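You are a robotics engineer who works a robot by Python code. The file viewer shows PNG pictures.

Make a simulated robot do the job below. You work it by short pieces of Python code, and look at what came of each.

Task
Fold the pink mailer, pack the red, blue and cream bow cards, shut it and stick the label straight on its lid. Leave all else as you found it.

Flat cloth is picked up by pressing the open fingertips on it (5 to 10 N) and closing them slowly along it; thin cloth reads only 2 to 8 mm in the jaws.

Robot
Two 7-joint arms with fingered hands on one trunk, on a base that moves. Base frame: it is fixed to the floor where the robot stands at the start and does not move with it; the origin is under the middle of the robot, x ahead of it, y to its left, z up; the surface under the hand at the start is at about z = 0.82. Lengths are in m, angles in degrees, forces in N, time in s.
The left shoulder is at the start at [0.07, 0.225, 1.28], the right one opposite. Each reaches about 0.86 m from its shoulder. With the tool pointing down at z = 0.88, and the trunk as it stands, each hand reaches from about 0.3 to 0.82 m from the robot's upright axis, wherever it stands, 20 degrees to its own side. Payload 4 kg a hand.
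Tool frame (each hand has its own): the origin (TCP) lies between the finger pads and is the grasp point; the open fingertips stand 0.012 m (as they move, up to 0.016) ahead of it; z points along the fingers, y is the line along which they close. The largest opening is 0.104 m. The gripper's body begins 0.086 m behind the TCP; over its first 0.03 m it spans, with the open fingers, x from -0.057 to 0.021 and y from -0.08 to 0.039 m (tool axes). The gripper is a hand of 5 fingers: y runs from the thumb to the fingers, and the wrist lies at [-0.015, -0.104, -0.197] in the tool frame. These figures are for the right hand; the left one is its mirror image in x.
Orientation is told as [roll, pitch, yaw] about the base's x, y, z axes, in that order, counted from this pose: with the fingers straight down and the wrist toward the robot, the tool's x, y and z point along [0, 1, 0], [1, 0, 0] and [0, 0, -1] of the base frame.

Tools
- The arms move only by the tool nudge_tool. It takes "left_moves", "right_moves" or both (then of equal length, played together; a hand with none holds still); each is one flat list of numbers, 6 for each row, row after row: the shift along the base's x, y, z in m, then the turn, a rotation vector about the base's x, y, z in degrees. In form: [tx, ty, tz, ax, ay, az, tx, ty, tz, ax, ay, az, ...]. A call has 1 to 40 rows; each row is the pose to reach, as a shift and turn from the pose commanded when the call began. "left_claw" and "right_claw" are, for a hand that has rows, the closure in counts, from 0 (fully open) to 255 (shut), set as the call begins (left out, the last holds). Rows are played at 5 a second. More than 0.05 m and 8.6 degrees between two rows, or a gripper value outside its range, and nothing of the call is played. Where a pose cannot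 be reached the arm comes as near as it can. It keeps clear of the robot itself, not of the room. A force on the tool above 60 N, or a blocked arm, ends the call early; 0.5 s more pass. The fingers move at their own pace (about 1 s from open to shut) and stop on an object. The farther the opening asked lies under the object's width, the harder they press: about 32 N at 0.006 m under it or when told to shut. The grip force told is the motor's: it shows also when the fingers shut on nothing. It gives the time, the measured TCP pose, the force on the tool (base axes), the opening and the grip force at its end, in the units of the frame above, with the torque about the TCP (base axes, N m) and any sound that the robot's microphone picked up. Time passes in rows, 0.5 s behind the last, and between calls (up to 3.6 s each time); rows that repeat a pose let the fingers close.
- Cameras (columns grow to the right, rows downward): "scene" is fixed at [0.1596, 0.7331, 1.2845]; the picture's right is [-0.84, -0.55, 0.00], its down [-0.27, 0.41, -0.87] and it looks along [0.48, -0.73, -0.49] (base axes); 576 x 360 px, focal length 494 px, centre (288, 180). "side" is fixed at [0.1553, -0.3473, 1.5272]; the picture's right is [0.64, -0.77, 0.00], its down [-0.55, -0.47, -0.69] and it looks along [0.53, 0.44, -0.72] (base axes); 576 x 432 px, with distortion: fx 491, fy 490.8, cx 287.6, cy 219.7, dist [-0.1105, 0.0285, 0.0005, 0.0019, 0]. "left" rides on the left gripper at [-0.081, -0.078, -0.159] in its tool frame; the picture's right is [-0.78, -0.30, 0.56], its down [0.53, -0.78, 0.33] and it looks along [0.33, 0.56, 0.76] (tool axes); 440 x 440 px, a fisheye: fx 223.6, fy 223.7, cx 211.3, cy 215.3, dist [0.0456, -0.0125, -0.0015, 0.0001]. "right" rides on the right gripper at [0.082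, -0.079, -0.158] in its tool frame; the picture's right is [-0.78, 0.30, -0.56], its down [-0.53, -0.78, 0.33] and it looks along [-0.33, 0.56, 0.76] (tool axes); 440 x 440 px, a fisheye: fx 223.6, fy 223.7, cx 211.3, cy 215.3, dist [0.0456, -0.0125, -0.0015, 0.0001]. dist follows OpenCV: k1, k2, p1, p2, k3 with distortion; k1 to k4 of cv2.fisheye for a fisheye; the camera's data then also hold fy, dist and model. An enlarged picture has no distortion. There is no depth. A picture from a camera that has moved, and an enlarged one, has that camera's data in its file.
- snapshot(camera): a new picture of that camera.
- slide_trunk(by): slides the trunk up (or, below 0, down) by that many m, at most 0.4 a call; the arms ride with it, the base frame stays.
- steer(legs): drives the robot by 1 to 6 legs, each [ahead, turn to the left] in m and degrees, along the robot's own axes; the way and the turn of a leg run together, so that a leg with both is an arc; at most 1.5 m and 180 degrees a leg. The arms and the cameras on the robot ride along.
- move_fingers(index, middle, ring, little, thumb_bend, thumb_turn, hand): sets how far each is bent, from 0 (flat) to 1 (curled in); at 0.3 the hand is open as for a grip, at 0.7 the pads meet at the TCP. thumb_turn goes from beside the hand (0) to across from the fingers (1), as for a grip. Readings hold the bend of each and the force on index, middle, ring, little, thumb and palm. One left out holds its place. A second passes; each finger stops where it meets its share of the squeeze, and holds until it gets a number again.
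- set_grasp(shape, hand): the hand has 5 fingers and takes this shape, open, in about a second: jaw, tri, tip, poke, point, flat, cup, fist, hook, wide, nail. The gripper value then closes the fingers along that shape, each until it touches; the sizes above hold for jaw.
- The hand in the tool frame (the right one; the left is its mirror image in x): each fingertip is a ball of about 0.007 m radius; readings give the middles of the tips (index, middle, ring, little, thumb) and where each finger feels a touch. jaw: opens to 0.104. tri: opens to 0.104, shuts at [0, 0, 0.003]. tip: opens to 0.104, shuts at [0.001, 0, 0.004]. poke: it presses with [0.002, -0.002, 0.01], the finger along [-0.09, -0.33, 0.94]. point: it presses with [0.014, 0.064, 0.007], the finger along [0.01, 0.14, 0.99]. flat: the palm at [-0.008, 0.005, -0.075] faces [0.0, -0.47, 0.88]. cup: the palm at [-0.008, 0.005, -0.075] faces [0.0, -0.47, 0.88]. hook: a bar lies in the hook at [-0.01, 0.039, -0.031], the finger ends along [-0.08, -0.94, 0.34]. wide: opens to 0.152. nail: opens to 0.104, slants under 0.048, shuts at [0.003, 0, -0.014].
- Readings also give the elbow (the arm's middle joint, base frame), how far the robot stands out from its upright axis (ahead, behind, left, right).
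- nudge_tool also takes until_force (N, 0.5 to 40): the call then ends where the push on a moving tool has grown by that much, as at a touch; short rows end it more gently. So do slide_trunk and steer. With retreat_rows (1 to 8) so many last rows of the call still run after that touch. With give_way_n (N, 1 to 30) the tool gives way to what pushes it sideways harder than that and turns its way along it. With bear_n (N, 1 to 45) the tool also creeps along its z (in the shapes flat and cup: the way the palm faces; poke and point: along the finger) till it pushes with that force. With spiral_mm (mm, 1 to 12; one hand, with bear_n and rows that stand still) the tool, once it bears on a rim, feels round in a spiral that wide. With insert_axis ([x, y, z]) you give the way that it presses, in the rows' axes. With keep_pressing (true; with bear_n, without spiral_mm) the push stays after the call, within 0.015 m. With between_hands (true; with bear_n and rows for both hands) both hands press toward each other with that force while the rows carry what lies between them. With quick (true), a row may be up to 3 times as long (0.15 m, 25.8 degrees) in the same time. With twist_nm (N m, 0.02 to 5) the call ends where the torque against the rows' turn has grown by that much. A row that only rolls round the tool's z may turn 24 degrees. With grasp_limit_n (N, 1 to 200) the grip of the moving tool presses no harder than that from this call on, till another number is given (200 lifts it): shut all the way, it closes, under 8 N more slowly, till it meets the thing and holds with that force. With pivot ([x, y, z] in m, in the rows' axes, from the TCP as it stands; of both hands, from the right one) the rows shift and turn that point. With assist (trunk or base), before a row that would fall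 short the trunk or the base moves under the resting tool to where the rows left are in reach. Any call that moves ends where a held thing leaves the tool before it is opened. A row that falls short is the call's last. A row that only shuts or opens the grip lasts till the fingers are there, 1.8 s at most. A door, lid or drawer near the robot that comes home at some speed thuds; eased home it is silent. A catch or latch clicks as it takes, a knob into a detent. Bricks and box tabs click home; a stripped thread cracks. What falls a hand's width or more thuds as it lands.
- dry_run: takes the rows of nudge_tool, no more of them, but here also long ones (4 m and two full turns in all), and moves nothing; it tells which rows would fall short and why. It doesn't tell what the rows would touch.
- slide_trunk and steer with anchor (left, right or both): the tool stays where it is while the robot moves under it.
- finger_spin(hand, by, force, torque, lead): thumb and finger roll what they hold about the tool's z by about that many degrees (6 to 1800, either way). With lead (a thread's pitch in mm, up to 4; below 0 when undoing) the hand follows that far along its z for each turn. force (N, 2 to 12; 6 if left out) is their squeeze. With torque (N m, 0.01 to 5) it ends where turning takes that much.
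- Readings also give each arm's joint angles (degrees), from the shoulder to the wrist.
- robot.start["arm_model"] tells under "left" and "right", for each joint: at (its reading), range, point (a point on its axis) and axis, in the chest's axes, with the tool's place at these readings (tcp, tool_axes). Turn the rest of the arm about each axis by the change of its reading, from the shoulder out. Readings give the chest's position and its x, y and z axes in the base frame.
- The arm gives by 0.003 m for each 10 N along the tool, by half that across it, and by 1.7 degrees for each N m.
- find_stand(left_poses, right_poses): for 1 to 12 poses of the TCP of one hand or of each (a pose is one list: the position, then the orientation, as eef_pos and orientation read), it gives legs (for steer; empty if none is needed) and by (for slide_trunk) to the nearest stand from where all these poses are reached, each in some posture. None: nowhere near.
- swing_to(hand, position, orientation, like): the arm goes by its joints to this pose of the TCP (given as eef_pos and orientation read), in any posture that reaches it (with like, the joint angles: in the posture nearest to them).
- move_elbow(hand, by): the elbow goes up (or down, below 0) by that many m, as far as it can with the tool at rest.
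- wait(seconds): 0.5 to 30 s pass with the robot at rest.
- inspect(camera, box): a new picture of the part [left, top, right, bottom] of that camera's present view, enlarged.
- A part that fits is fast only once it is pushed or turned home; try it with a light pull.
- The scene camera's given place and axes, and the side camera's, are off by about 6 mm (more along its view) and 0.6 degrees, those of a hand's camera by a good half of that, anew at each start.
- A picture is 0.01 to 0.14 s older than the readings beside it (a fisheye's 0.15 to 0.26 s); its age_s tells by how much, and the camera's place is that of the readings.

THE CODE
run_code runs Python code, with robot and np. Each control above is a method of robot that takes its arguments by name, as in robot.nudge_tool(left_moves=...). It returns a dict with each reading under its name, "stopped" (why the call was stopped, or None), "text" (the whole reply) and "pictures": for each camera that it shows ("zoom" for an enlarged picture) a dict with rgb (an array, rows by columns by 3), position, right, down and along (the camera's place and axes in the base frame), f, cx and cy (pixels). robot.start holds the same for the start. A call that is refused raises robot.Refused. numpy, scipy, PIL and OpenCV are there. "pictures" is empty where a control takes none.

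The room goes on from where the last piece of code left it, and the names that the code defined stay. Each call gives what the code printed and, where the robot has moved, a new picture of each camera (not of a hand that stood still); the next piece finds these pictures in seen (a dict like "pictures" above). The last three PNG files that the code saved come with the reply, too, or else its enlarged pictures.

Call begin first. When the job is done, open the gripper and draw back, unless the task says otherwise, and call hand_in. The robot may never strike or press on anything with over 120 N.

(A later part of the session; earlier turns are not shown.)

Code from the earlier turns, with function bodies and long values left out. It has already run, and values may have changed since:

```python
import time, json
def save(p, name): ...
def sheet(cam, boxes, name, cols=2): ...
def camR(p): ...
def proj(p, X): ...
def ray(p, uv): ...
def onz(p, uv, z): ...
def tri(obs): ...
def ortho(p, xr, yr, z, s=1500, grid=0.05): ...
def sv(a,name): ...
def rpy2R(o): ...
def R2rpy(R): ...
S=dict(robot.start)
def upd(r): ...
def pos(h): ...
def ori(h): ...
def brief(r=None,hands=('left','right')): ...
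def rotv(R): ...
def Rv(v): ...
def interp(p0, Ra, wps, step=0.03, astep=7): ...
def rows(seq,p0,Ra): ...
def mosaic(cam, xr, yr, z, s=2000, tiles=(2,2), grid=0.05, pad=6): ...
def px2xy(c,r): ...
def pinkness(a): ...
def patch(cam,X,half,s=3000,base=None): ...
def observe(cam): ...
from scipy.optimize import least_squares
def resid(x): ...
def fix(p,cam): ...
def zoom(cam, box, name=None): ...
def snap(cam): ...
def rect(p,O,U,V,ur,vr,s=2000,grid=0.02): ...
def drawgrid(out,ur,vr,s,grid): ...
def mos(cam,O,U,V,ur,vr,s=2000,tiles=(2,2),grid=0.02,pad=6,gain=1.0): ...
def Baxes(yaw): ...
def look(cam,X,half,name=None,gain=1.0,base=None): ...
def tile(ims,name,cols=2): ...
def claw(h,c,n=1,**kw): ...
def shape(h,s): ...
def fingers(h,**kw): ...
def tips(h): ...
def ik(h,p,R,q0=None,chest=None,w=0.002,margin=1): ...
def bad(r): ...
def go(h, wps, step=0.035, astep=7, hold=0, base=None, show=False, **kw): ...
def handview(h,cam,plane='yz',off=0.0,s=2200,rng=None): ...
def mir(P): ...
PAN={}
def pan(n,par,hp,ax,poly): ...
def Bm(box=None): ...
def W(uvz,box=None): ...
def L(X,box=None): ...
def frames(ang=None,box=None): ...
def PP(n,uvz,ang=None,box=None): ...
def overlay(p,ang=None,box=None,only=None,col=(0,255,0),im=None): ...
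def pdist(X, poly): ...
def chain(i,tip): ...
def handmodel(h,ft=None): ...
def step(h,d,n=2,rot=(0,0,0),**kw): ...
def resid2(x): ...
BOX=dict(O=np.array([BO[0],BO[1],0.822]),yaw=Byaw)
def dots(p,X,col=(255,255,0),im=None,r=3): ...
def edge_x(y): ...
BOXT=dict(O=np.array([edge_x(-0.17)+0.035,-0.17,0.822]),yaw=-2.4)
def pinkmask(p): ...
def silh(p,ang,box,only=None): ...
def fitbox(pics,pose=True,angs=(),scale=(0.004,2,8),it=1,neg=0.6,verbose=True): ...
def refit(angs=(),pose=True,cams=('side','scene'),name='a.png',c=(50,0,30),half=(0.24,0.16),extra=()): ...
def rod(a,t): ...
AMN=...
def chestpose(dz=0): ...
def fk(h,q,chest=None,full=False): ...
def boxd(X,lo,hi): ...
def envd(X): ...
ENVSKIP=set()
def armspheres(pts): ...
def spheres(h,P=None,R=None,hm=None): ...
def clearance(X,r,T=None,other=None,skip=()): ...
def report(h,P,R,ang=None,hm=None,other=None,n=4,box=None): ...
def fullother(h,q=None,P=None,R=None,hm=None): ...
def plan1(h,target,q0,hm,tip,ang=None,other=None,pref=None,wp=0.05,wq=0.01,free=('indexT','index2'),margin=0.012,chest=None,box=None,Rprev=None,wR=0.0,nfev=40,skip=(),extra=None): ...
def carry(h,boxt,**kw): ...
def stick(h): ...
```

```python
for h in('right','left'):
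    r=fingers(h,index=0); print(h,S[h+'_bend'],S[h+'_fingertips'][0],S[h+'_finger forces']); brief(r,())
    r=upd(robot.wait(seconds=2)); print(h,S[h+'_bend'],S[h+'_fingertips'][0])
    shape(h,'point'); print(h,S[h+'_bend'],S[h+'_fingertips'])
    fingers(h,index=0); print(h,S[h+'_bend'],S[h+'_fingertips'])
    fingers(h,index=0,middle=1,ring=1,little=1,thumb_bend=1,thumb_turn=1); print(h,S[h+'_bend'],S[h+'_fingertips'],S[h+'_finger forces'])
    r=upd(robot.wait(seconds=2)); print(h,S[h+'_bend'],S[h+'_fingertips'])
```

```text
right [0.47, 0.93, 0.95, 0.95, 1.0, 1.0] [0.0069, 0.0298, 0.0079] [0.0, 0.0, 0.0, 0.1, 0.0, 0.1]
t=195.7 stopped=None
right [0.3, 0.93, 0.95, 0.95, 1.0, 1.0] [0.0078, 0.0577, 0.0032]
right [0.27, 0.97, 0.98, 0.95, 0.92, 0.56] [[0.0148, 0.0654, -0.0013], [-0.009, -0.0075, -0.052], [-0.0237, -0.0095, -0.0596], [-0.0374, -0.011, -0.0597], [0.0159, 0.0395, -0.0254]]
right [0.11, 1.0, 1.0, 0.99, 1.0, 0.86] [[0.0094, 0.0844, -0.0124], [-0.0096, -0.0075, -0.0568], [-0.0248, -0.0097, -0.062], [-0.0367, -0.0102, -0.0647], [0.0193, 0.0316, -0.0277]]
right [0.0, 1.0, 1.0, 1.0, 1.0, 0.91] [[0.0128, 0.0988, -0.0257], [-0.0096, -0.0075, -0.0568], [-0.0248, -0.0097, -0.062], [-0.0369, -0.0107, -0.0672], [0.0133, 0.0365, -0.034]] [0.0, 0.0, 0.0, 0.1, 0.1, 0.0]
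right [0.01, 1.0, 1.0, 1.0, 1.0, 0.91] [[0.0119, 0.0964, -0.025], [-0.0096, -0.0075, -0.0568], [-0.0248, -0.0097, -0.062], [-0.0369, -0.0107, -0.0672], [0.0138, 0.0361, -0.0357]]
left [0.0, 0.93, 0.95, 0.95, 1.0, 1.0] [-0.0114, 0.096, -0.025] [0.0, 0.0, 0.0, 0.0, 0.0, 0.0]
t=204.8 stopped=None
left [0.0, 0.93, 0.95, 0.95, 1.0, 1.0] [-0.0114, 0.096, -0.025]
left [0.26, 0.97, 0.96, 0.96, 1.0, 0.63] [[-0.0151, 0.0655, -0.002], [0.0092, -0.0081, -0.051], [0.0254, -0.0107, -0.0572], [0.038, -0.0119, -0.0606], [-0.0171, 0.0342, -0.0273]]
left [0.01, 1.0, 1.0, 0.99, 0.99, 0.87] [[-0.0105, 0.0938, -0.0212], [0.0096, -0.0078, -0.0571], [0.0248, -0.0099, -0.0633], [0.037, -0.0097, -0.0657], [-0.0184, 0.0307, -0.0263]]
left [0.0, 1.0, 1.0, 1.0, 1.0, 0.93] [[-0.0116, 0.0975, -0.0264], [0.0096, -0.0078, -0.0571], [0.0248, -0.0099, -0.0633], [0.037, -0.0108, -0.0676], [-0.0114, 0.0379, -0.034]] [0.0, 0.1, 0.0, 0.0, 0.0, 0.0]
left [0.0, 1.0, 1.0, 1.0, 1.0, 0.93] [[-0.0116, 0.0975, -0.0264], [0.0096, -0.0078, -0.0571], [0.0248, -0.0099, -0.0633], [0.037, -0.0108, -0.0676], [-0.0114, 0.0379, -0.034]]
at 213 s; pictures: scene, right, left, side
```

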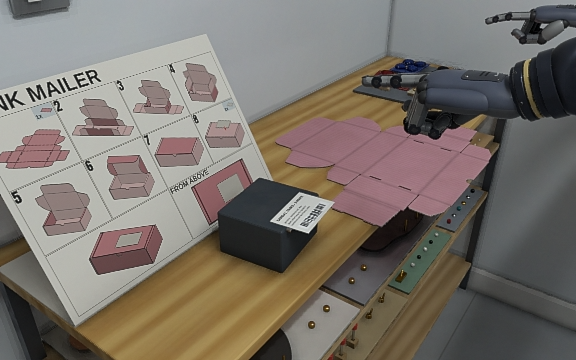

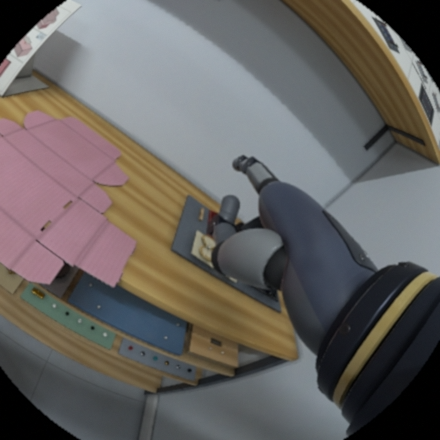

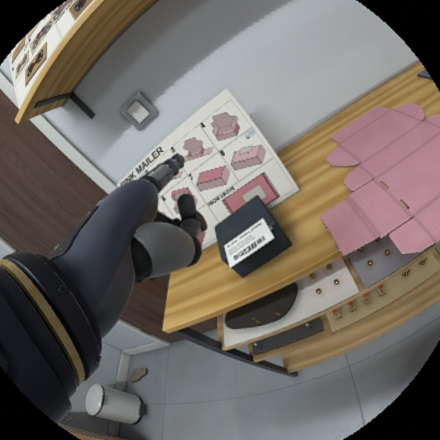

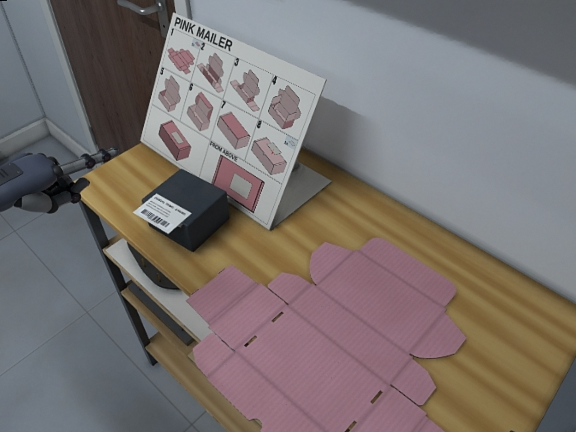

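```python
HM={h:handmodel(h) for h in('left','right')}; TIP={h:np.array(S[h+'_fingertips'][0]) for h in HM}
def mkchest(x,y,hd,z): return (np.array([x,y,z]),Rv([0,0,hd]))
def under(n,uv,ang,side=-1,off=8.3): return PP(n,[uv[0],uv[1],side*off],ang)
def dirR(h,d,palm):
    # tool rotation with the stick finger along d and the palm facing roughly 'palm'
    f=np.array([0.04*(1 if h=='right' else -1),0.8,0.6]); f/=np.linalg.norm(f); n=np.array([0,-0.6,0.8]); n-=f*(n@f); n/=np.linalg.norm(n)
    d=np.asarray(d,float)/np.linalg.norm(d); m=np.asarray(palm,float); m=m-d*(m@d); m/=np.linalg.norm(m)
    return np.c_[d,m,np.cross(d,m)]@np.c_[f,n,np.cross(f,n)].T
QN={'right':np.array([30,35,-40,90,20,-40,40.]),'left':np.array([30,35,-40,90,20,-40,40.])}
def planpath(h,pts,R_init,chest=None,other=None,hm=None,tip=None,q0=None,wR=0.15,verbose=True,**kw):
    hm=hm or HM[h]; tip=TIP[h] if tip is None else tip
    q,e1,e2=ik(h,pts[0][0]-R_init@tip,R_init,QN[h] if q0 is None else q0,chest,w=0.01); out=[]; Rp=None; tot=0
    for X,ang in pts:
        q,P,R,c=plan1(h,X,q,hm,tip,ang,other,chest=chest,Rprev=R_init if Rp is None else Rp,wR=0.03 if Rp is None else wR,**kw); Rp=R; tot+=c
        out.append((q,P,R,ang))
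        if verbose:
            Pk,_,J=fk(h,q,chest,True)
            print({k:round(v) for k,v in (ang or {}).items()},'tip',np.round(L(X)),'dir',np.round(R@[0,.8,.6]@Bm(),2),'palm',np.round(R@[0,-.6,.8]@Bm(),2),'q',np.round(q).astype(int),'err %.0f'%(1000*np.linalg.norm(Pk-P)),'c %.0f'%c,report(h,P,R,ang,hm,other))
    return out,tot
path=[(under('B',(59+r_,v_),{'B':t}),{'B':t}) for t,r_,v_ in[(9,185,-75),(20,178,-78),(35,150,-80),(50,110,-82),(65,75,-85),(80,52,-85),(100,50,-85),(125,50,-85)]]
t0=time.time()
for st in[(0.03,-0.28,30,1.25),(0.05,-0.2,0,1.25),(-0.03,-0.3,30,1.2)]:
    print(st); o,c=planpath('right',path,dirR('right',[0.1,0.8,-0.6],[0,-0.6,-0.8]),mkchest(*st)); print(c,time.time()-t0)
```

```text
(0.03, -0.28, 30, 1.25)
{'B': 9} tip [243. -75.  21.] dir [ 0.21  0.34 -0.92] palm [ 0.11 -0.94 -0.32] q [ 38  45 -38  88  46 -87 -35] err 0 c 1 index2-T -7; index2-lid -1; indexT-T 0; indexT-lid 3
{'B': 20} tip [229. -78.  53.] dir [ 0.24  0.3  -0.92] palm [ 0.11 -0.95 -0.28] q [ 40  46 -38  95  46 -94 -31] err 0 c 1 index2-T -7; index2-lid -7; indexT-T 0; indexT-lid 0
{'B': 35} tip [187. -80.  79.] dir [ 0.3   0.25 -0.92] palm [ 0.1  -0.97 -0.24] q [  38   48  -39  109   43 -102  -21] err 0 c 1 index2-lid -7; indexT-lid 0; index2-DR 6; indexT-DR 11
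{'B': 50} tip [136. -82.  79.] dir [ 0.42  0.23 -0.88] palm [ 0.09 -0.97 -0.21] q [  40   52  -51  123   38 -104   -3] err 0 c 2 index2-lid -7; indexT-lid 0; index2-DR 4; indexT-DR 10
{'B': 65} tip [ 98. -85.  64.] dir [ 0.57  0.22 -0.79] palm [ 0.09 -0.97 -0.2 ] q [  42   53  -68  133   24 -107   13] err 0 c 4 index2-lid -6; indexT-lid 0; index2-DR 1; indexT-B 7
{'B': 80} tip [ 76. -85.  50.] dir [ 0.73  0.25 -0.64] palm [ 0.12 -0.96 -0.24] q [  35   49  -78  136   -1 -112   21] err 0 c 6 index2-B -6; index2-lid -4; indexT-B 0; index2-DR 2
{'B': 100} tip [ 58. -85.  51.] dir [ 0.88  0.3  -0.36] palm [ 0.19 -0.93 -0.31] q [  18   44  -81  132  -38 -112   23] err 0 c 9 index2-B -6; index2-lid -3; indexT-B 0; index1-DR 2
{'B': 125} tip [ 37. -85.  46.] dir [0.91 0.42 0.03] palm [ 0.41 -0.86 -0.31] q [   9   42  -87  115  -70 -106   36] err 0 c 20 index2-B -7; index2-lid -3; index1-DR -0; indexT-B 0
44.290353902876404 2.849296808242798
(0.05, -0.2, 0, 1.25)
{'B': 9} tip [243. -75.  21.] dir [ 0.17  0.29 -0.94] palm [ 0.11 -0.96 -0.27] q [ 58  11 -56  60  43 -86 -53] err 0 c 1 index2-T -7; index2-lid -1; indexT-T 0; indexT-lid 3
{'B': 20} tip [229. -78.  53.] dir [ 0.19  0.26 -0.95] palm [ 0.11 -0.96 -0.24] q [ 59  14 -56  70  42 -92 -48] err 0 c 0 index2-T -7; index2-lid -6; indexT-T 0; indexT-lid 0
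{'B': 35} tip [187. -80.  79.] dir [ 0.27  0.22 -0.94] palm [ 0.1  -0.98 -0.2 ] q [  56   19  -57   88   39 -100  -38] err 0 c 1 index2-lid -7; indexT-lid 0; index2-DR 6; indexT-DR 11
{'B': 50} tip [136. -82.  79.] dir [ 0.4   0.18 -0.9 ] palm [ 0.09 -0.98 -0.16] q [  56   25  -67  107   36 -102  -21] err 0 c 3 index2-lid -7; indexT-lid 0; index2-DR 5; indexT-DR 10
{'B': 65} tip [ 98. -85.  64.] dir [ 0.57  0.16 -0.81] palm [ 0.08 -0.99 -0.13] q [  53   28  -77  120   23 -104   -7] err 0 c 4 index2-lid -6; indexT-lid 0; index2-DR 2; indexT-B 7
{'B': 80} tip [ 76. -85.  50.] dir [ 0.74  0.16 -0.66] palm [ 0.09 -0.99 -0.14] q [  49   29  -89  126    2 -106    4] err 0 c 5 index2-B -6; index2-lid -4; indexT-B 0; index2-DR 3
{'B': 100} tip [ 58. -85.  51.] dir [ 0.9   0.16 -0.4 ] palm [ 0.11 -0.98 -0.15] q [  36   28  -95  125  -31 -108    8] err 0 c 8 index2-B -6; index2-lid -4; indexT-B 0; index2-DR 4
{'B': 125} tip [ 37. -85.  46.] dir [0.93 0.37 0.03] palm [ 0.37 -0.89 -0.26] q [  34   34 -112  112  -64  -97   35] err 0 c 17 index2-B -6; index2-lid -3; indexT-B 0; index1-DR 0
39.045763754579205 5.5395238399505615
(-0.03, -0.3, 30, 1.2)
{'B': 9} tip [243. -75.  21.] dir [ 0.23  0.31 -0.92] palm [ 0.06 -0.95 -0.3 ] q [ 51  39 -40  74  45 -92 -39] err 0 c 1 index2-T -7; index2-lid -1; indexT-T 0; indexT-lid 3
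{'B': 20} tip [229. -78.  53.] dir [ 0.25  0.27 -0.93] palm [ 0.06 -0.96 -0.27] q [ 53  40 -40  81  45 -98 -35] err 0 c 0 index2-T -7; index2-lid -7; indexT-T 0; indexT-lid 0
{'B': 35} tip [187. -80.  79.] dir [ 0.31  0.24 -0.92] palm [ 0.05 -0.97 -0.23] q [  55   46  -47   96   48 -102  -22] err 0 c 1 index2-lid -7; indexT-lid 0; index2-DR 6; indexT-DR 11
{'B': 50} tip [136. -82.  79.] dir [ 0.43  0.2  -0.88] palm [ 0.04 -0.98 -0.2 ] q [  60   51  -61  112   48 -103   -4] err 0 c 2 index2-lid -7; indexT-lid 0; index2-DR 5; indexT-DR 10
{'B': 65} tip [ 98. -85.  64.] dir [ 0.58  0.17 -0.8 ] palm [ 0.04 -0.98 -0.19] q [  68   52  -81  124   41 -104   16] err 0 c 4 index2-lid -6; indexT-lid 0; index2-DR 2; indexT-B 7
{'B': 80} tip [ 76. -85.  50.] dir [ 0.73  0.19 -0.65] palm [ 0.06 -0.98 -0.21] q [  70   48  -97  131   26 -109   33] err 0 c 5 index2-B -6; index2-lid -4; indexT-B 0; index2-DR 3
{'B': 100} tip [ 58. -85.  51.] dir [ 0.87  0.33 -0.37] palm [ 0.17 -0.9  -0.4 ] q [  58   49 -105  135   -8 -112   44] err 0 c 11 index2-B -6; index2-lid -3; indexT-B 0; index1-DR 1
{'B': 125} tip [ 37. -85.  46.] dir [ 0.95  0.26 -0.18] palm [ 0.01 -0.61 -0.79] q [  32   44  -92  129  -31 -112   66] err 1 c 35 index2-B -8; index2-lid -6; index1-DR -1; indexT-B 0
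59.03539381409891 8.206252574920654
at 213 s; pictures: none, as the robot has not moved
```

```python
def pdist(X,poly,solid=0,depth=0.05):
    A=poly[:,:2]; B=np.roll(A,-1,0); E=B-A; D=X[:,None,:2]-A[None]
    cr=E[None,:,0]*D[...,1]-E[None,:,1]*D[...,0]; ins=(cr>=0).all(1)|(cr<=0).all(1)
    t=np.clip((D*E).sum(2)/(E*E).sum(1),0,1); d=np.linalg.norm(D-t[...,None]*E,axis=2).min(1)
    if not solid: d[ins]=0; return np.hypot(d,X[:,2])
    z=X[:,2]*solid; dz=np.maximum(-z,z-2*depth); d=np.where(ins,-np.maximum(d,0.01),d)
    return np.hypot(np.maximum(d,0),np.maximum(dz,0))+np.minimum(np.maximum(d*3,dz),0)
SOLID={}
def clearance(X,r,T=None,other=None,skip=()):
    d={k:v-r for k,v in envd(X).items() if k not in ENVSKIP}
    if T is not None:
        for n,(R,t) in T.items():
            if n in skip: continue
            d[n]=pdist((X-t)@R,PAN[n]['poly'],SOLID.get(n,0))-r-0.001
    if other is not None:
        d['other']=(np.linalg.norm(X[:,None]-other[0][None],axis=2)-other[1][None]).min(1)-r
    return d
def plan1(h,target,q0,hm,tip,ang=None,other=None,pref=None,wp=0.05,wq=0.01,free=('indexT',),margin=0.010,chest=None,box=None,Rprev=None,wR=0.0,nfev=40,skip=(),extra=None,cone=0.2):
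    T=frames(ang,box); rg=AMN[h]['rg']; lo,hi=rg[:,0]+3,rg[:,1]-3; q0=np.asarray(q0,float)
    fm=np.isin(hm[2],free); dist=np.linalg.norm(hm[0]-tip,axis=1); mg=np.r_[np.minimum(margin+0.06*dist,cone*dist),np.full(7,0.04)]; fm=np.r_[fm,np.zeros(7,bool)]
    cp=(chest or chestpose())[0]
    def f(q):
        P,R,pts=fk(h,q,chest,True); Pt=target-R@tip; A,ra=armspheres(pts); X=np.r_[Pt+hm[0]@R.T,A]; r=np.r_[hm[1],ra]
        d=np.min(list(clearance(X,r,T,other,skip).values()),0); pen=np.maximum(mg-d,0)*1000; pen[fm]=0
        body=np.maximum(0.21-np.hypot(*(X[:-2,:2]-cp[:2]).T),0)*300
        o=[(P-Pt)*2000,pen*0.7,body,(q-q0)*wq,np.maximum(np.maximum(lo+10-q,q-hi+10),0)*0.2]
        if pref is not None: o.append(rotv(R@pref.T)*wp)
        if Rprev is not None: o.append(rotv(R@Rprev.T)*wR)
        if extra is not None: o.append(extra(Pt,R))
        return np.concatenate(o)
    s=least_squares(f,np.clip(q0,lo+.01,hi-.01),bounds=(lo,hi),max_nfev=nfev,diff_step=1e-4)
    P,R=fk(h,s.x,chest)
    return s.x,target-R@tip,R,s.cost
SOLID={n:1 for n in('B','BR','lid','DR','T')}
path=[(under('B',(59+r_,v_),{'B':t}),{'B':t}) for t,r_,v_ in[(13,183,-78),(22,178,-80),(35,150,-82),(50,110,-84),(65,75,-86),(80,52,-88),(100,50,-88),(125,50,-88)]]
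for st in[(0.03,-0.28,30,1.2),(0.05,-0.2,0,1.2),(0.03,-0.33,15,1.2)]:
    print(st); o,c=planpath('right',path,dirR('right',[-0.1,0.85,-0.5],[0,-0.5,-0.85]),mkchest(*st),wR=0.1); print(c)
```

```text
(0.03, -0.28, 30, 1.2)
{'B': 13} tip [239. -78.  33.] dir [-0.08  0.92 -0.39] palm [ 0.04 -0.39 -0.92] q [ 24  41  -7  66  90 -77 -78] err 0 c 40 index2-T -6; indexT-T 0; index2-lid 0; indexT-lid 2
{'B': 22} tip [227. -80.  59.] dir [-0.36  0.92 -0.15] palm [ 0.06 -0.14 -0.99] q [  44   34  -11   30   95  -97 -107] err 0 c 8 index2-T -0; indexT-T 0; index2-lid 0; indexT-lid 0
{'B': 35} tip [187. -82.  79.] dir [-0.46  0.89 -0.06] palm [ 0.02 -0.06 -1.  ] q [  39   34   -8   39  100 -102 -103] err 0 c 0 indexT-lid 0; index2-lid 1; index2-DR 3; indexT-DR 10
{'B': 50} tip [136. -84.  79.] dir [-0.56  0.83 -0.07] palm [ 0.02 -0.07 -1.  ] q [  32   37  -14   52  107 -101 -100] err 0 c 0 indexT-lid 0; index2-lid 2; index2-DR 5; indexT-DR 8
{'B': 65} tip [ 98. -86.  64.] dir [-0.58  0.8  -0.12] palm [ 0.06 -0.11 -0.99] q [ 25  42 -18  64 111 -95 -97] err 0 c 0 indexT-lid 0; index2-lid 3; index2-DR 5; indexT-DR 6
{'B': 80} tip [ 76. -88.  50.] dir [-0.57  0.79 -0.23] palm [ 0.13 -0.18 -0.97] q [ 20  45 -18  74 108 -90 -94] err 0 c 0 indexT-B 0; index2-B 4; indexT-lid 6; index2-lid 6
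{'B': 100} tip [ 58. -88.  51.] dir [-0.57  0.79 -0.22] palm [ 0.13 -0.18 -0.97] q [ 16  46 -17  79 109 -88 -93] err 0 c 0 indexT-B 0; index2-B 4; indexT-lid 7; index2-BR 9
{'B': 125} tip [ 37. -88.  46.] dir [-0.57  0.78 -0.27] palm [ 0.16 -0.22 -0.96] q [ 13  47 -16  86 107 -85 -90] err 0 c 0 indexT-B 0; index2-B 4; indexT-lid 7; index2-BR 9
48.914961849344884
(0.05, -0.2, 0, 1.2)
{'B': 13} tip [239. -78.  33.] dir [-0.08  0.92 -0.39] palm [ 0.04 -0.39 -0.92] q [  59    8  -17   22   70  -86 -100] err 0 c 40 index2-T -6; indexT-T 0; index2-lid 0; indexT-lid 2
{'B': 22} tip [227. -80.  59.] dir [-0.1   0.98 -0.16] palm [ 0.16 -0.15 -0.98] q [  60    8  -10   13   77  -88 -117] err 0 c 15 index2-T -2; index2-lid -1; indexT-T 0; indexT-lid 0
{'B': 35} tip [187. -82.  79.] dir [-0.25  0.97 -0.06] palm [ 0.13 -0.03 -0.99] q [  61    8  -14   10   84  -97 -120] err 0 c 24 index2-lid 0; indexT-lid 0; index2-DR 1; indexT-DR 10
{'B': 50} tip [136. -84.  79.] dir [-0.43  0.9  -0.06] palm [ 0.1  -0.02 -1.  ] q [  57    9  -27   19   94 -103 -118] err 0 c 1 indexT-lid 0; index2-lid 2; index2-DR 4; indexT-DR 8
{'B': 65} tip [ 98. -86.  64.] dir [-0.52  0.85 -0.11] palm [ 0.09 -0.07 -0.99] q [  53   14  -42   33  105 -102 -112] err 0 c 0 indexT-lid 0; index2-lid 3; index2-DR 4; indexT-DR 6
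{'B': 80} tip [ 76. -88.  50.] dir [-0.52  0.83 -0.22] palm [ 0.15 -0.17 -0.97] q [  47   20  -43   50  102  -97 -104] err 0 c 0 indexT-B 0; index2-B 3; indexT-lid 6; index2-lid 6
{'B': 100} tip [ 58. -88.  51.] dir [-0.52  0.83 -0.22] palm [ 0.15 -0.17 -0.97] q [  44   22  -42   57  103  -96 -101] err 0 c 0 indexT-B 0; index2-B 4; indexT-lid 7; index2-BR 8
{'B': 125} tip [ 37. -88.  46.] dir [-0.51  0.81 -0.27] palm [ 0.18 -0.21 -0.96] q [ 41  25 -43  67 101 -94 -97] err 0 c 0 indexT-B 0; index2-B 4; indexT-lid 7; index2-BR 9
80.85966001935564
(0.03, -0.33, 15, 1.2)
{'B': 13} tip [239. -78.  33.] dir [-0.08  0.92 -0.39] palm [ 0.04 -0.39 -0.92] q [ 46  18 -21  47  77 -78 -81] err 0 c 40 index2-T -6; indexT-T 0; index2-lid 0; indexT-lid 2
{'B': 22} tip [227. -80.  59.] dir [-0.23  0.96 -0.16] palm [ 0.11 -0.14 -0.98] q [  58   13  -17   17   88  -85 -109] err 0 c 9 index2-T -1; index2-lid -0; indexT-T 0; indexT-lid 0
{'B': 35} tip [187. -82.  79.] dir [-0.39  0.92 -0.06] palm [ 0.11 -0.02 -0.99] q [  59   11  -17   14   90  -94 -116] err 0 c 2 indexT-lid 0; index2-lid 1; index2-DR 2; indexT-DR 10
{'B': 50} tip [136. -84.  79.] dir [-0.54  0.84 -0.05] palm [ 0.08 -0.01 -1.  ] q [  55   12  -27   22   97  -99 -113] err 0 c 1 indexT-lid 0; index2-lid 2; index2-DR 5; indexT-DR 8
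{'B': 65} tip [ 98. -86.  64.] dir [-0.61  0.78 -0.1 ] palm [ 0.08 -0.07 -0.99] q [  49   15  -30   36   98  -99 -106] err 0 c 0 indexT-lid 0; index2-lid 3; index2-DR 5; indexT-DR 6
{'B': 80} tip [ 76. -88.  50.] dir [-0.6   0.76 -0.22] palm [ 0.15 -0.16 -0.97] q [ 43  19 -32  53  95 -96 -98] err 0 c 0 indexT-B 0; index2-B 4; indexT-lid 6; index2-lid 6
{'B': 100} tip [ 58. -88.  51.] dir [-0.61  0.76 -0.22] palm [ 0.15 -0.16 -0.97] q [ 40  20 -32  59  95 -95 -95] err 0 c 0 indexT-B 0; index2-B 4; indexT-lid 7; index2-BR 9
{'B': 125} tip [ 37. -88.  46.] dir [-0.6   0.75 -0.27] palm [ 0.18 -0.2  -0.96] q [ 37  22 -32  68  93 -93 -91] err 0 c 0 indexT-B 0; index2-B 4; indexT-lid 7; index2-BR 9
52.37713872774371
at 213 s; pictures: none, as the robot has not moved
```

```python
st=(0.02,-0.28,30,1.22); CH=mkchest(*st)
SOLID={n:-1 for n in('B','BL','BR','lid','DL','DR','T','base')}
o,c=planpath('left',[(W([-5,10,8.3]),{'B':128}),(W([-52,10,8.3]),{'B':0})],dirR('left',[0.7,-0.3,-0.65],[-0.6,0.2,-0.75]),CH,wR=0.3)
print(S['robot x, y, heading'],pos('left'),pos('right'))
```

```text
{'B': 128} tip [-5. 10.  8.] dir [ 0.68 -0.23 -0.7 ] palm [-0.67  0.19 -0.72] q [ 34  27 -68 117  32 -74  25] err 0 c 0 indexT-base 0; indexT-table 2; index2-base 4; index2-table 6
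{'B': 0} tip [-52.  10.   8.] dir [ 0.68 -0.23 -0.7 ] palm [-0.67  0.19 -0.72] q [ 30  33 -69 125  29 -75  27] err 0 c 0 indexT-base 0; indexT-F 3; index2-base 4; index2-F 5
[-0.17, -0.1038, -2.4] [0.3297 0.1986 1.0296] [ 0.3298 -0.4202  1.0008]
at 213 s; pictures: none, as the robot has not moved
```

```python
def simdrive(legs):
    x0,y0,h0=S['robot x, y, heading']; R_=Rv([0,0,h0]); out=[]
    Xs=[fullother(h) for h in('left','right')]; X=np.r_[Xs[0][0],Xs[1][0]]; r=np.r_[Xs[0][1],Xs[1][1]]
    Xl=(X-[x0,y0,0])@R_; x,y,hd=x0,y0,h0; worst={}
    for a,t in legs:
        for i in range(12):
            hd+=t/24; x+=a/12*np.cos(np.radians(hd)); y+=a/12*np.sin(np.radians(hd)); hd+=t/24
            d=clearance(Xl@Rv([0,0,hd]).T+[x,y,0],r,frames())
            for k,v in d.items():
                k=k if k not in PAN else 'box'; worst[k]=min(worst.get(k,9),v.min())
            worst['base']=min(worst.get('base',9),edge_x(y)-x-0.28,y+0.85-0.28)
    print('end',round(x,3),round(y,3),round(hd,1),{k:round(float(v),3) for k,v in worst.items()})
    return min(worst.values())
def drive(legs,minclear=0.03):
    sv_=dict(SOLID); SOLID.clear(); c=simdrive(legs); SOLID.update(sv_)
    if c<minclear: print('NOT DRIVEN'); return None
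    r=upd(robot.steer(legs=[[float(a),float(t)] for a,t in legs])); print(S['robot x, y, heading'],r['stopped']); return r
go('right',([0.36,-0.25,1.0],rpy2R([0,-25,0])),show=True); print(S['right_elbow'],S['stands out'])
drive([[0,55],[-0.215,0],[0,-52.6],[0.30,0],[0,15],[0.02,15]])
```

```text
t=214.3 stopped=None
 right p=[0.358, -0.2506, 1.0018] o=[0.4, -25.1, -0.4] F=[0.2, 0.4, 0.3] open=0.046 ff=[0.0, 0.0, 0.0, 0.0, 0.1, 0.1]
   > right joints allow a turn about the tool's z of: [80.0, -80.0]
[0.0675, -0.5565, 1.1312] [0.62, 0.27, 0.621, 0.514]
end 0.018 -0.267 30.0 {'table': 0.206, 'block': 0.153, 'board': 0.123, 'cards': 0.171, 'wall': 0.068, 'shelf': 0.228, 'box': 0.204, 'base': 0.107}
[0.0197, -0.2661, 29.5] None
at 224 s; pictures: scene, right, left, side
```

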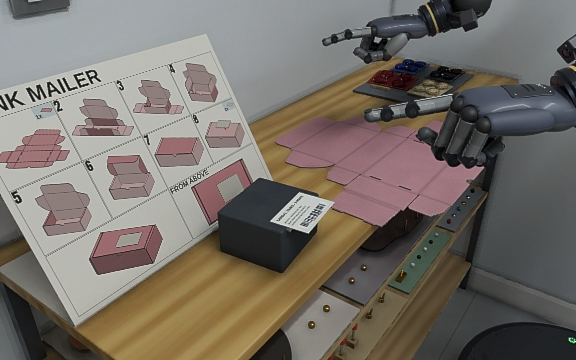

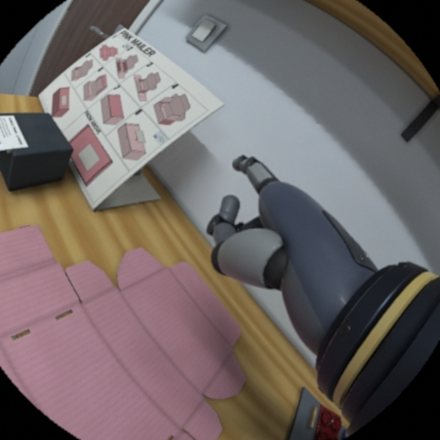

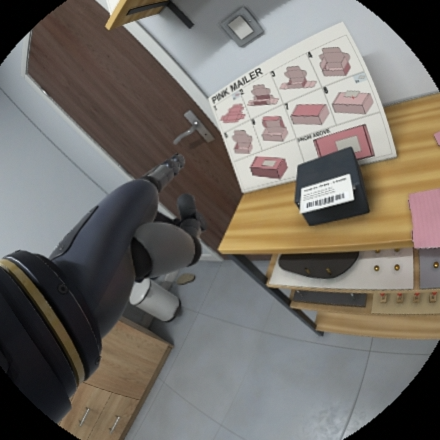

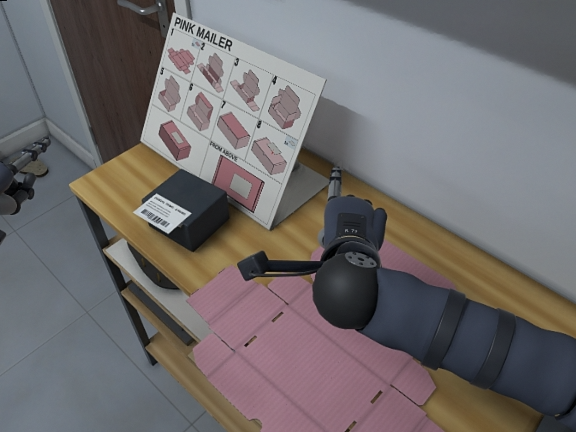

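```python
def tipnow(h,i=0): return tips(h)[i]
def tipseq(h,wps,step=0.03,astep=6,tip=None,base=None):
    tip=TIP[h] if tip is None else tip
    p0,Ra=(pos(h),ori(h)) if base is None else base
    out=[]; X0=p0+Ra@tip; R_=Ra
    for X,R in wps:
        R=R_ if R is None else R
        out+=interp(X0,R_,[(X,R)],step,astep); X0,R_=np.asarray(X,float),R
    return [(X-R@tip,R) for X,R in out],p0,Ra
def checkseq(h,seq,ang=None,other=True,skip=(),hm=None):
    hm=hm or handmodel(h); T=frames(ang); ot=fullother('left' if h=='right' else 'right') if other else None; worst={}
    for k,(P,R) in enumerate(seq):
        X,r,nm=spheres(h,P,R,hm)
        for n,v in clearance(X,r,T,ot,skip).items():
            j=v.argmin()
            if v[j]<worst.get(n,(9,))[0]: worst[n]=(v[j],str(nm[j]),k)
    return sorted([(round(float(v[0])*1000,1),n,v[1],v[2]) for n,v in worst.items()])
def play(h,seq,p0,Ra,hold=0,show=False,**kw):
    seq=list(seq)+[seq[-1]]*hold; r=None
    while seq:
        ch,seq=seq[:40],seq[40:]
        r=upd(robot.nudge_tool(**{h+'_moves':rows(ch,p0,Ra)},**kw))
        if bad(r): break
        p0,Ra=ch[-1]
    if show or bad(r): brief(r,(h,))
    return r
class Abort(Exception): pass
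def tipgo(h,wps,step=0.03,astep=6,hold=0,minclear=3,ang=None,skip=(),tip=None,strict=True,dry=False,**kw):
    if isinstance(wps,tuple): wps=[wps]
    seq,p0,Ra=tipseq(h,wps,step,astep,tip)
    if minclear is not None:
        sv_=dict(SOLID); SOLID.clear(); c=checkseq(h,seq,ang,skip=skip); SOLID.update(sv_)
        if c[0][0]<minclear: raise Abort('clearance '+str(c[:4]))
    if dry:
        d=robot.dry_run(**{h+'_moves':rows(seq[:40],p0,Ra)}); print(d['text'][:600]); return
    r=play(h,seq,p0,Ra,hold,**kw)
    print(h,'tip',np.round(L(tipnow(h)),1),'F',S[h+'_wrist_force'],'ff',S[h+'_finger forces'],'q',np.round(S[h+'_joint angles']).astype(int))
    for l in r['text'].split('\n'):
        if 'sound' in l or 'click' in l or 'thud' in l: print('   SOUND',l)
    if strict and bad(r) and not(kw.get('until_force') and r['stopped'] and 'as much as was asked' in r['stopped']): raise Abort(r['stopped'] or 'reach')
    return r
def Bd(d): return Bm()@np.asarray(d,float)
def BR_(h,d,palm): return dirR(h,Bd(d),Bd(palm))
SOLID={}
Rr=BR_('right',[-0.08,0.91,-0.41],[0.04,-0.41,-0.91]); Rl=BR_('left',[0.68,-0.23,-0.7],[-0.67,0.19,-0.72])
tipgo('right',[(W([245,-150,150]),Rr)],dry=True)
tipgo('right',[(W([245,-150,150]),Rr)])
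r=upd(robot.slide_trunk(by=-0.07))
tipgo('right',[(W([247,-125,22]),Rr)])
tipgo('left',[(W([-60,150,180]),Rl),(W([-52,10,60]),Rl),(W([-52,10,20]),Rl)])
refit(pose=False,cams=('side','scene','left','right'))
```

```text
every row is in reach
right fingertips at the last pose, as now bent (base frame): [[0.679, -0.314, 0.973], [0.701, -0.421, 0.982], [0.715, -0.425, 0.987], [0.727, -0.426, 0.991], [0.678, -0.375, 0.97]]
right tip [ 244.2 -149.3  149.3] F [-0.3, -0.1, -0.3] ff [0.0, 0.0, 0.1, 0.0, 0.0, 0.0] q [  92   67 -134   66   -4   52   68]
right tip [ 247.1 -124.8   23.2] F [0.5, 0.6, 0.3] ff [0.0, 0.0, 0.0, 0.0, 0.0, 0.1] q [  77   60 -125   56    1   51   62]
left tip [-51.1   9.2  20.4] F [-0.1, -0.2, -0.4] ff [0.0, 0.0, 0.0, 0.0, 0.0, 0.0] q [ 33  31 -73 127  25 -79  34]
at 236 s; pictures: scene, right, left, side, a.png
```

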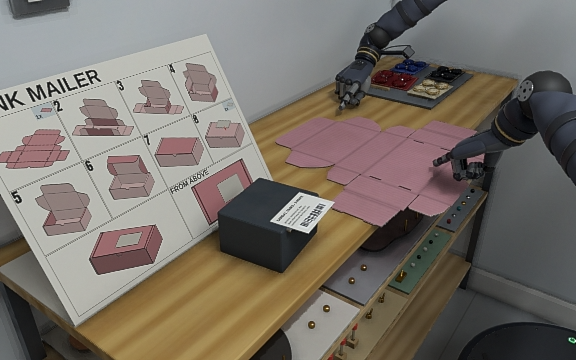

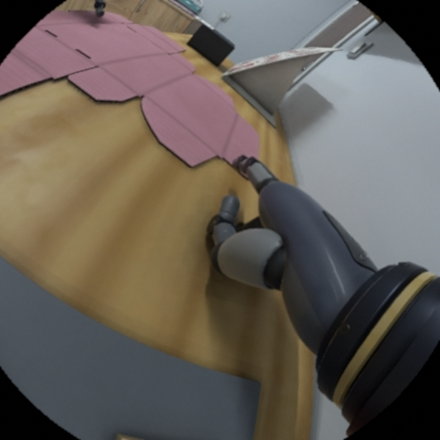

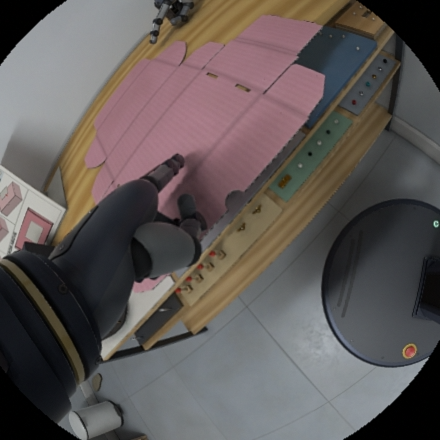

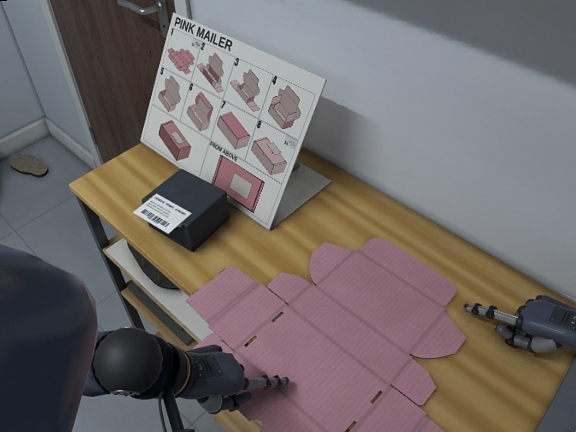

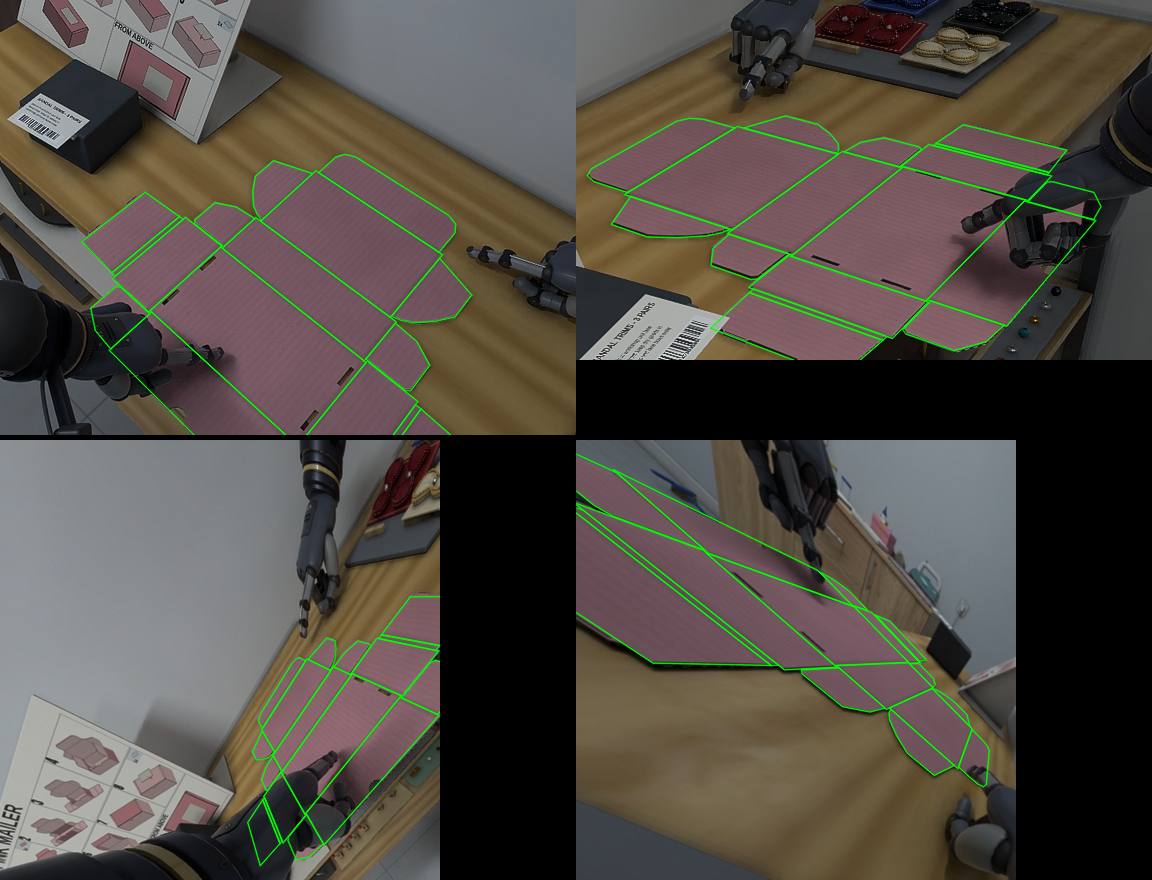

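```python
tipgo('left',(W([-53,10,10]),Rl),step=0.004,minclear=None,hold=1)
ims=[]
for k in range(3):
    step('left',[0,0,-0.002],3); print(np.round(L(tipnow('left')),1),S['left_finger forces'],S['left_mean force'],S.get('left_touch'))
    ims.append(overlay(look('right',W([150,-60,10]),0.12),only=('lid','T','DR','B')))
ims.append(overlay(look('scene',W([100,0,10]),0.12),only=('lid','T','DL','B','base')))
tile(ims,'a.png')
```

```text
left tip [-55.6  10.2   9.5] F [-0.5, -0.4, -0.8] ff [0.0, 0.0, 0.1, 0.0, 0.0, 0.0] q [ 32  31 -73 126  24 -77  33]
[-52.9  10.3  10.3] [0.0, 0.0, 0.0, 0.0, 0.1, 0.1] [0.58, -0.13, 0.1] None
[-51.6  10.4   7.5] [0.1, 0.1, 0.0, 0.1, 0.0, 0.0] [0.02, 0.09, 0.32] None
[-53.1  10.1   6.9] [3.0, 0.0, 0.0, 0.0, 0.0, 0.0] [0.23, -0.01, 0.79] [[-0.0117, 0.0983, -0.0216], None, None, None, None]
at 240 s; pictures: scene, left, side, a.png
```

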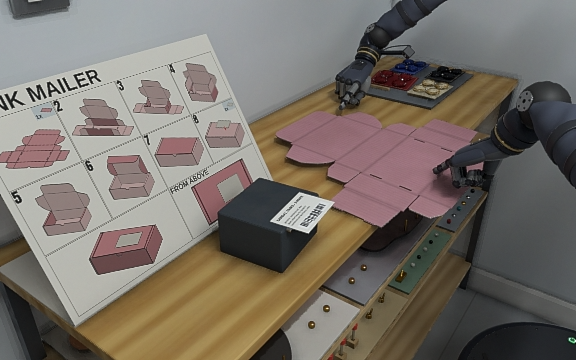

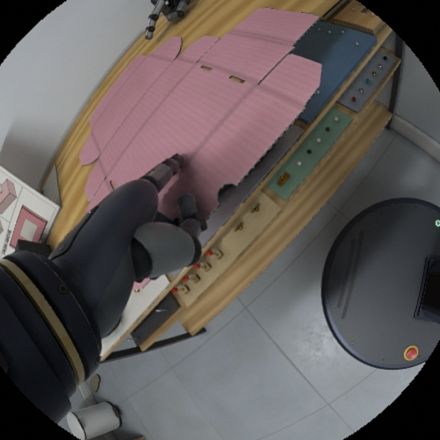

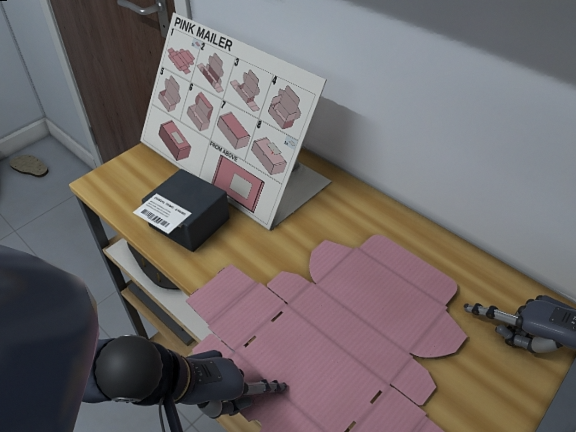

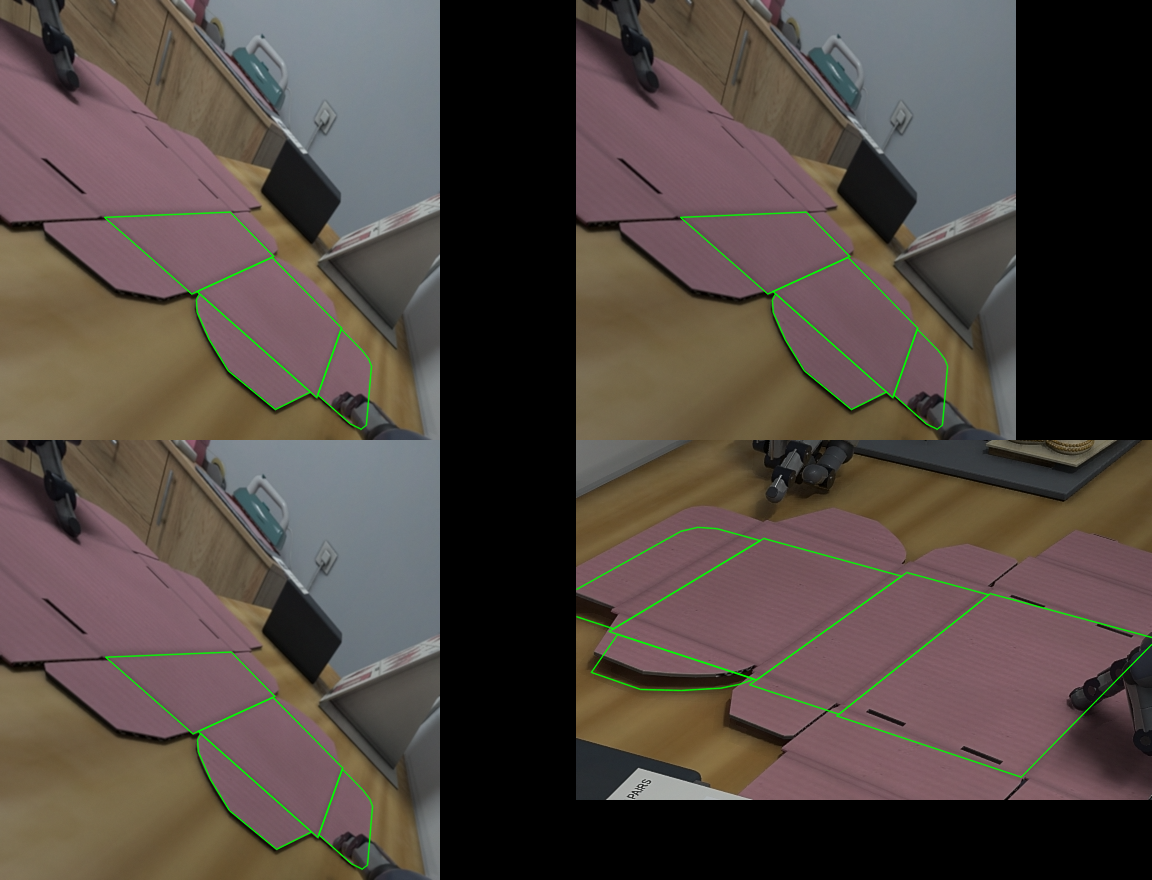

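```python
for k in range(2):
    step('left',[0,0,-0.0017],4); print(np.round(L(tipnow('left')),1),S['left_finger forces'],S['left_mean force'],S.get('left_touch'))
upd(robot.wait(seconds=1))
def tilted(t,ue=None):
    ue=(edge_x(BOX['O'][1])-BOX['O'][0])*1000 if ue is None else ue
    b=dict(BOX); b['tilt']=[0,-t,0]; piv=W([ue,0,-1]); b['O']=piv+Bm(b)@np.array([-ue,0,1])/1000; return b
pics=[look('right',W([150,-60,30]),0.12),look('scene',W([100,0,20]),0.13),look('side',W([100,0,20]),0.18)]
sc=[(sum(pinkmask(p)[silh(p,{},tilted(t))>0].sum() for p in pics),t) for t in np.arange(0,22,0.5)]; t=max(sc)[1]; print('tilt',t)
tile([overlay(p,box=tilted(t)) for p in pics],'a.png')
```

```text
[-57.5  11.9   1.3] [2.9, 0.0, 0.1, 0.1, 0.0, 0.1] [0.11, 0.16, 2.89] [[-0.0107, 0.0971, -0.0184], None, None, None, None]
[-53.3   8.1   5. ] [3.6, 0.1, 0.1, 0.0, 0.0, 0.0] [0.23, -0.02, 1.45] [[-0.0119, 0.0983, -0.0201], None, None, None, None]
tilt 21.5
at 244 s; pictures: scene, left, side, a.png
```

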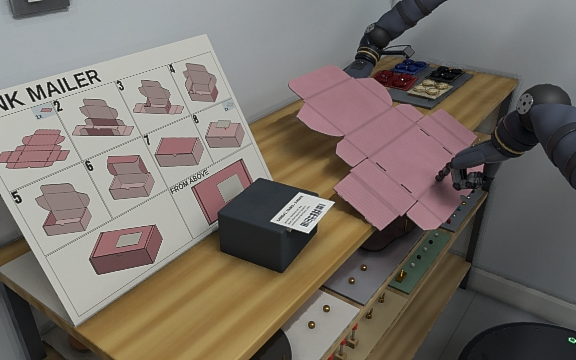

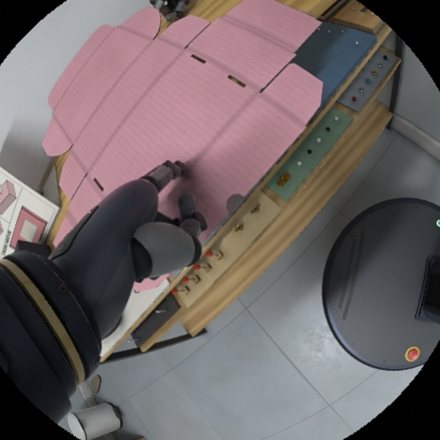

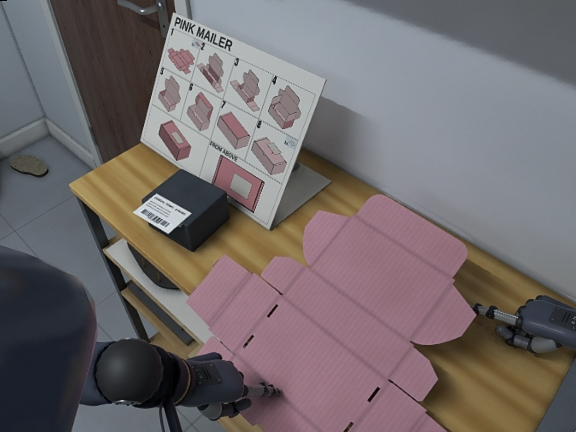

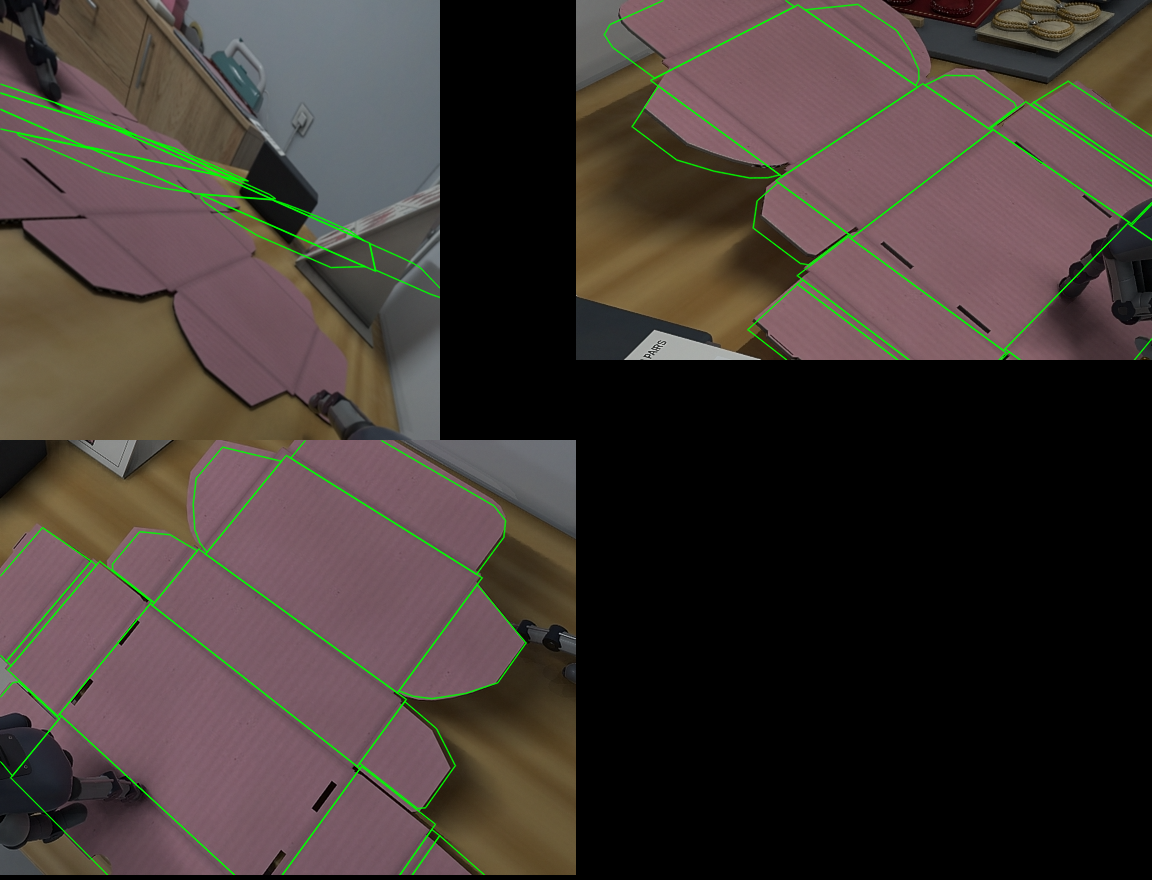

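```python
step('left',[0,0,0.0015],3)
ims=[]
for k in range(3):
    r=upd(robot.wait(seconds=0.5)); print(S['t'],np.round(L(tipnow('left')),1),S['left_fingertips'][0],S['left_bend'],S['left_finger forces'],S['left_mean force'])
    a=snap('right'); b=snap('scene'); print(a['age_s'],b['age_s'])
    ims+=[np.asarray(a['rgb'])[:300,:400],np.asarray(b['rgb'])[:300,176:]]
tile(ims,'a.png')
```

```text
245.9 [-58.7  11.6   1.5] [-0.0119, 0.0948, -0.0225] [0.0, 1.0, 1.0, 1.0, 1.0, 0.93] [2.7, 0.0, 0.0, 0.1, 0.1, 0.1] [-1.11, 0.89, 1.95]
0.232 0.049
246.8 [-51.5   9.5   5.6] [-0.0124, 0.1002, -0.0288] [0.0, 1.0, 1.0, 1.0, 1.0, 0.93] [1.2, 0.0, 0.0, 0.0, 0.0, 0.0] [-0.07, 0.33, 0.44]
0.242 0.057
247.3 [-49.3   5.2   9.1] [-0.0146, 0.1023, -0.0321] [0.0, 1.0, 1.0, 1.0, 1.0, 0.93] [0.1, 0.0, 0.0, 0.0, 0.0, 0.1] [0.55, 0.13, 0.86]
0.216 0.098
at 247 s; pictures: scene, left, side, a.png
```

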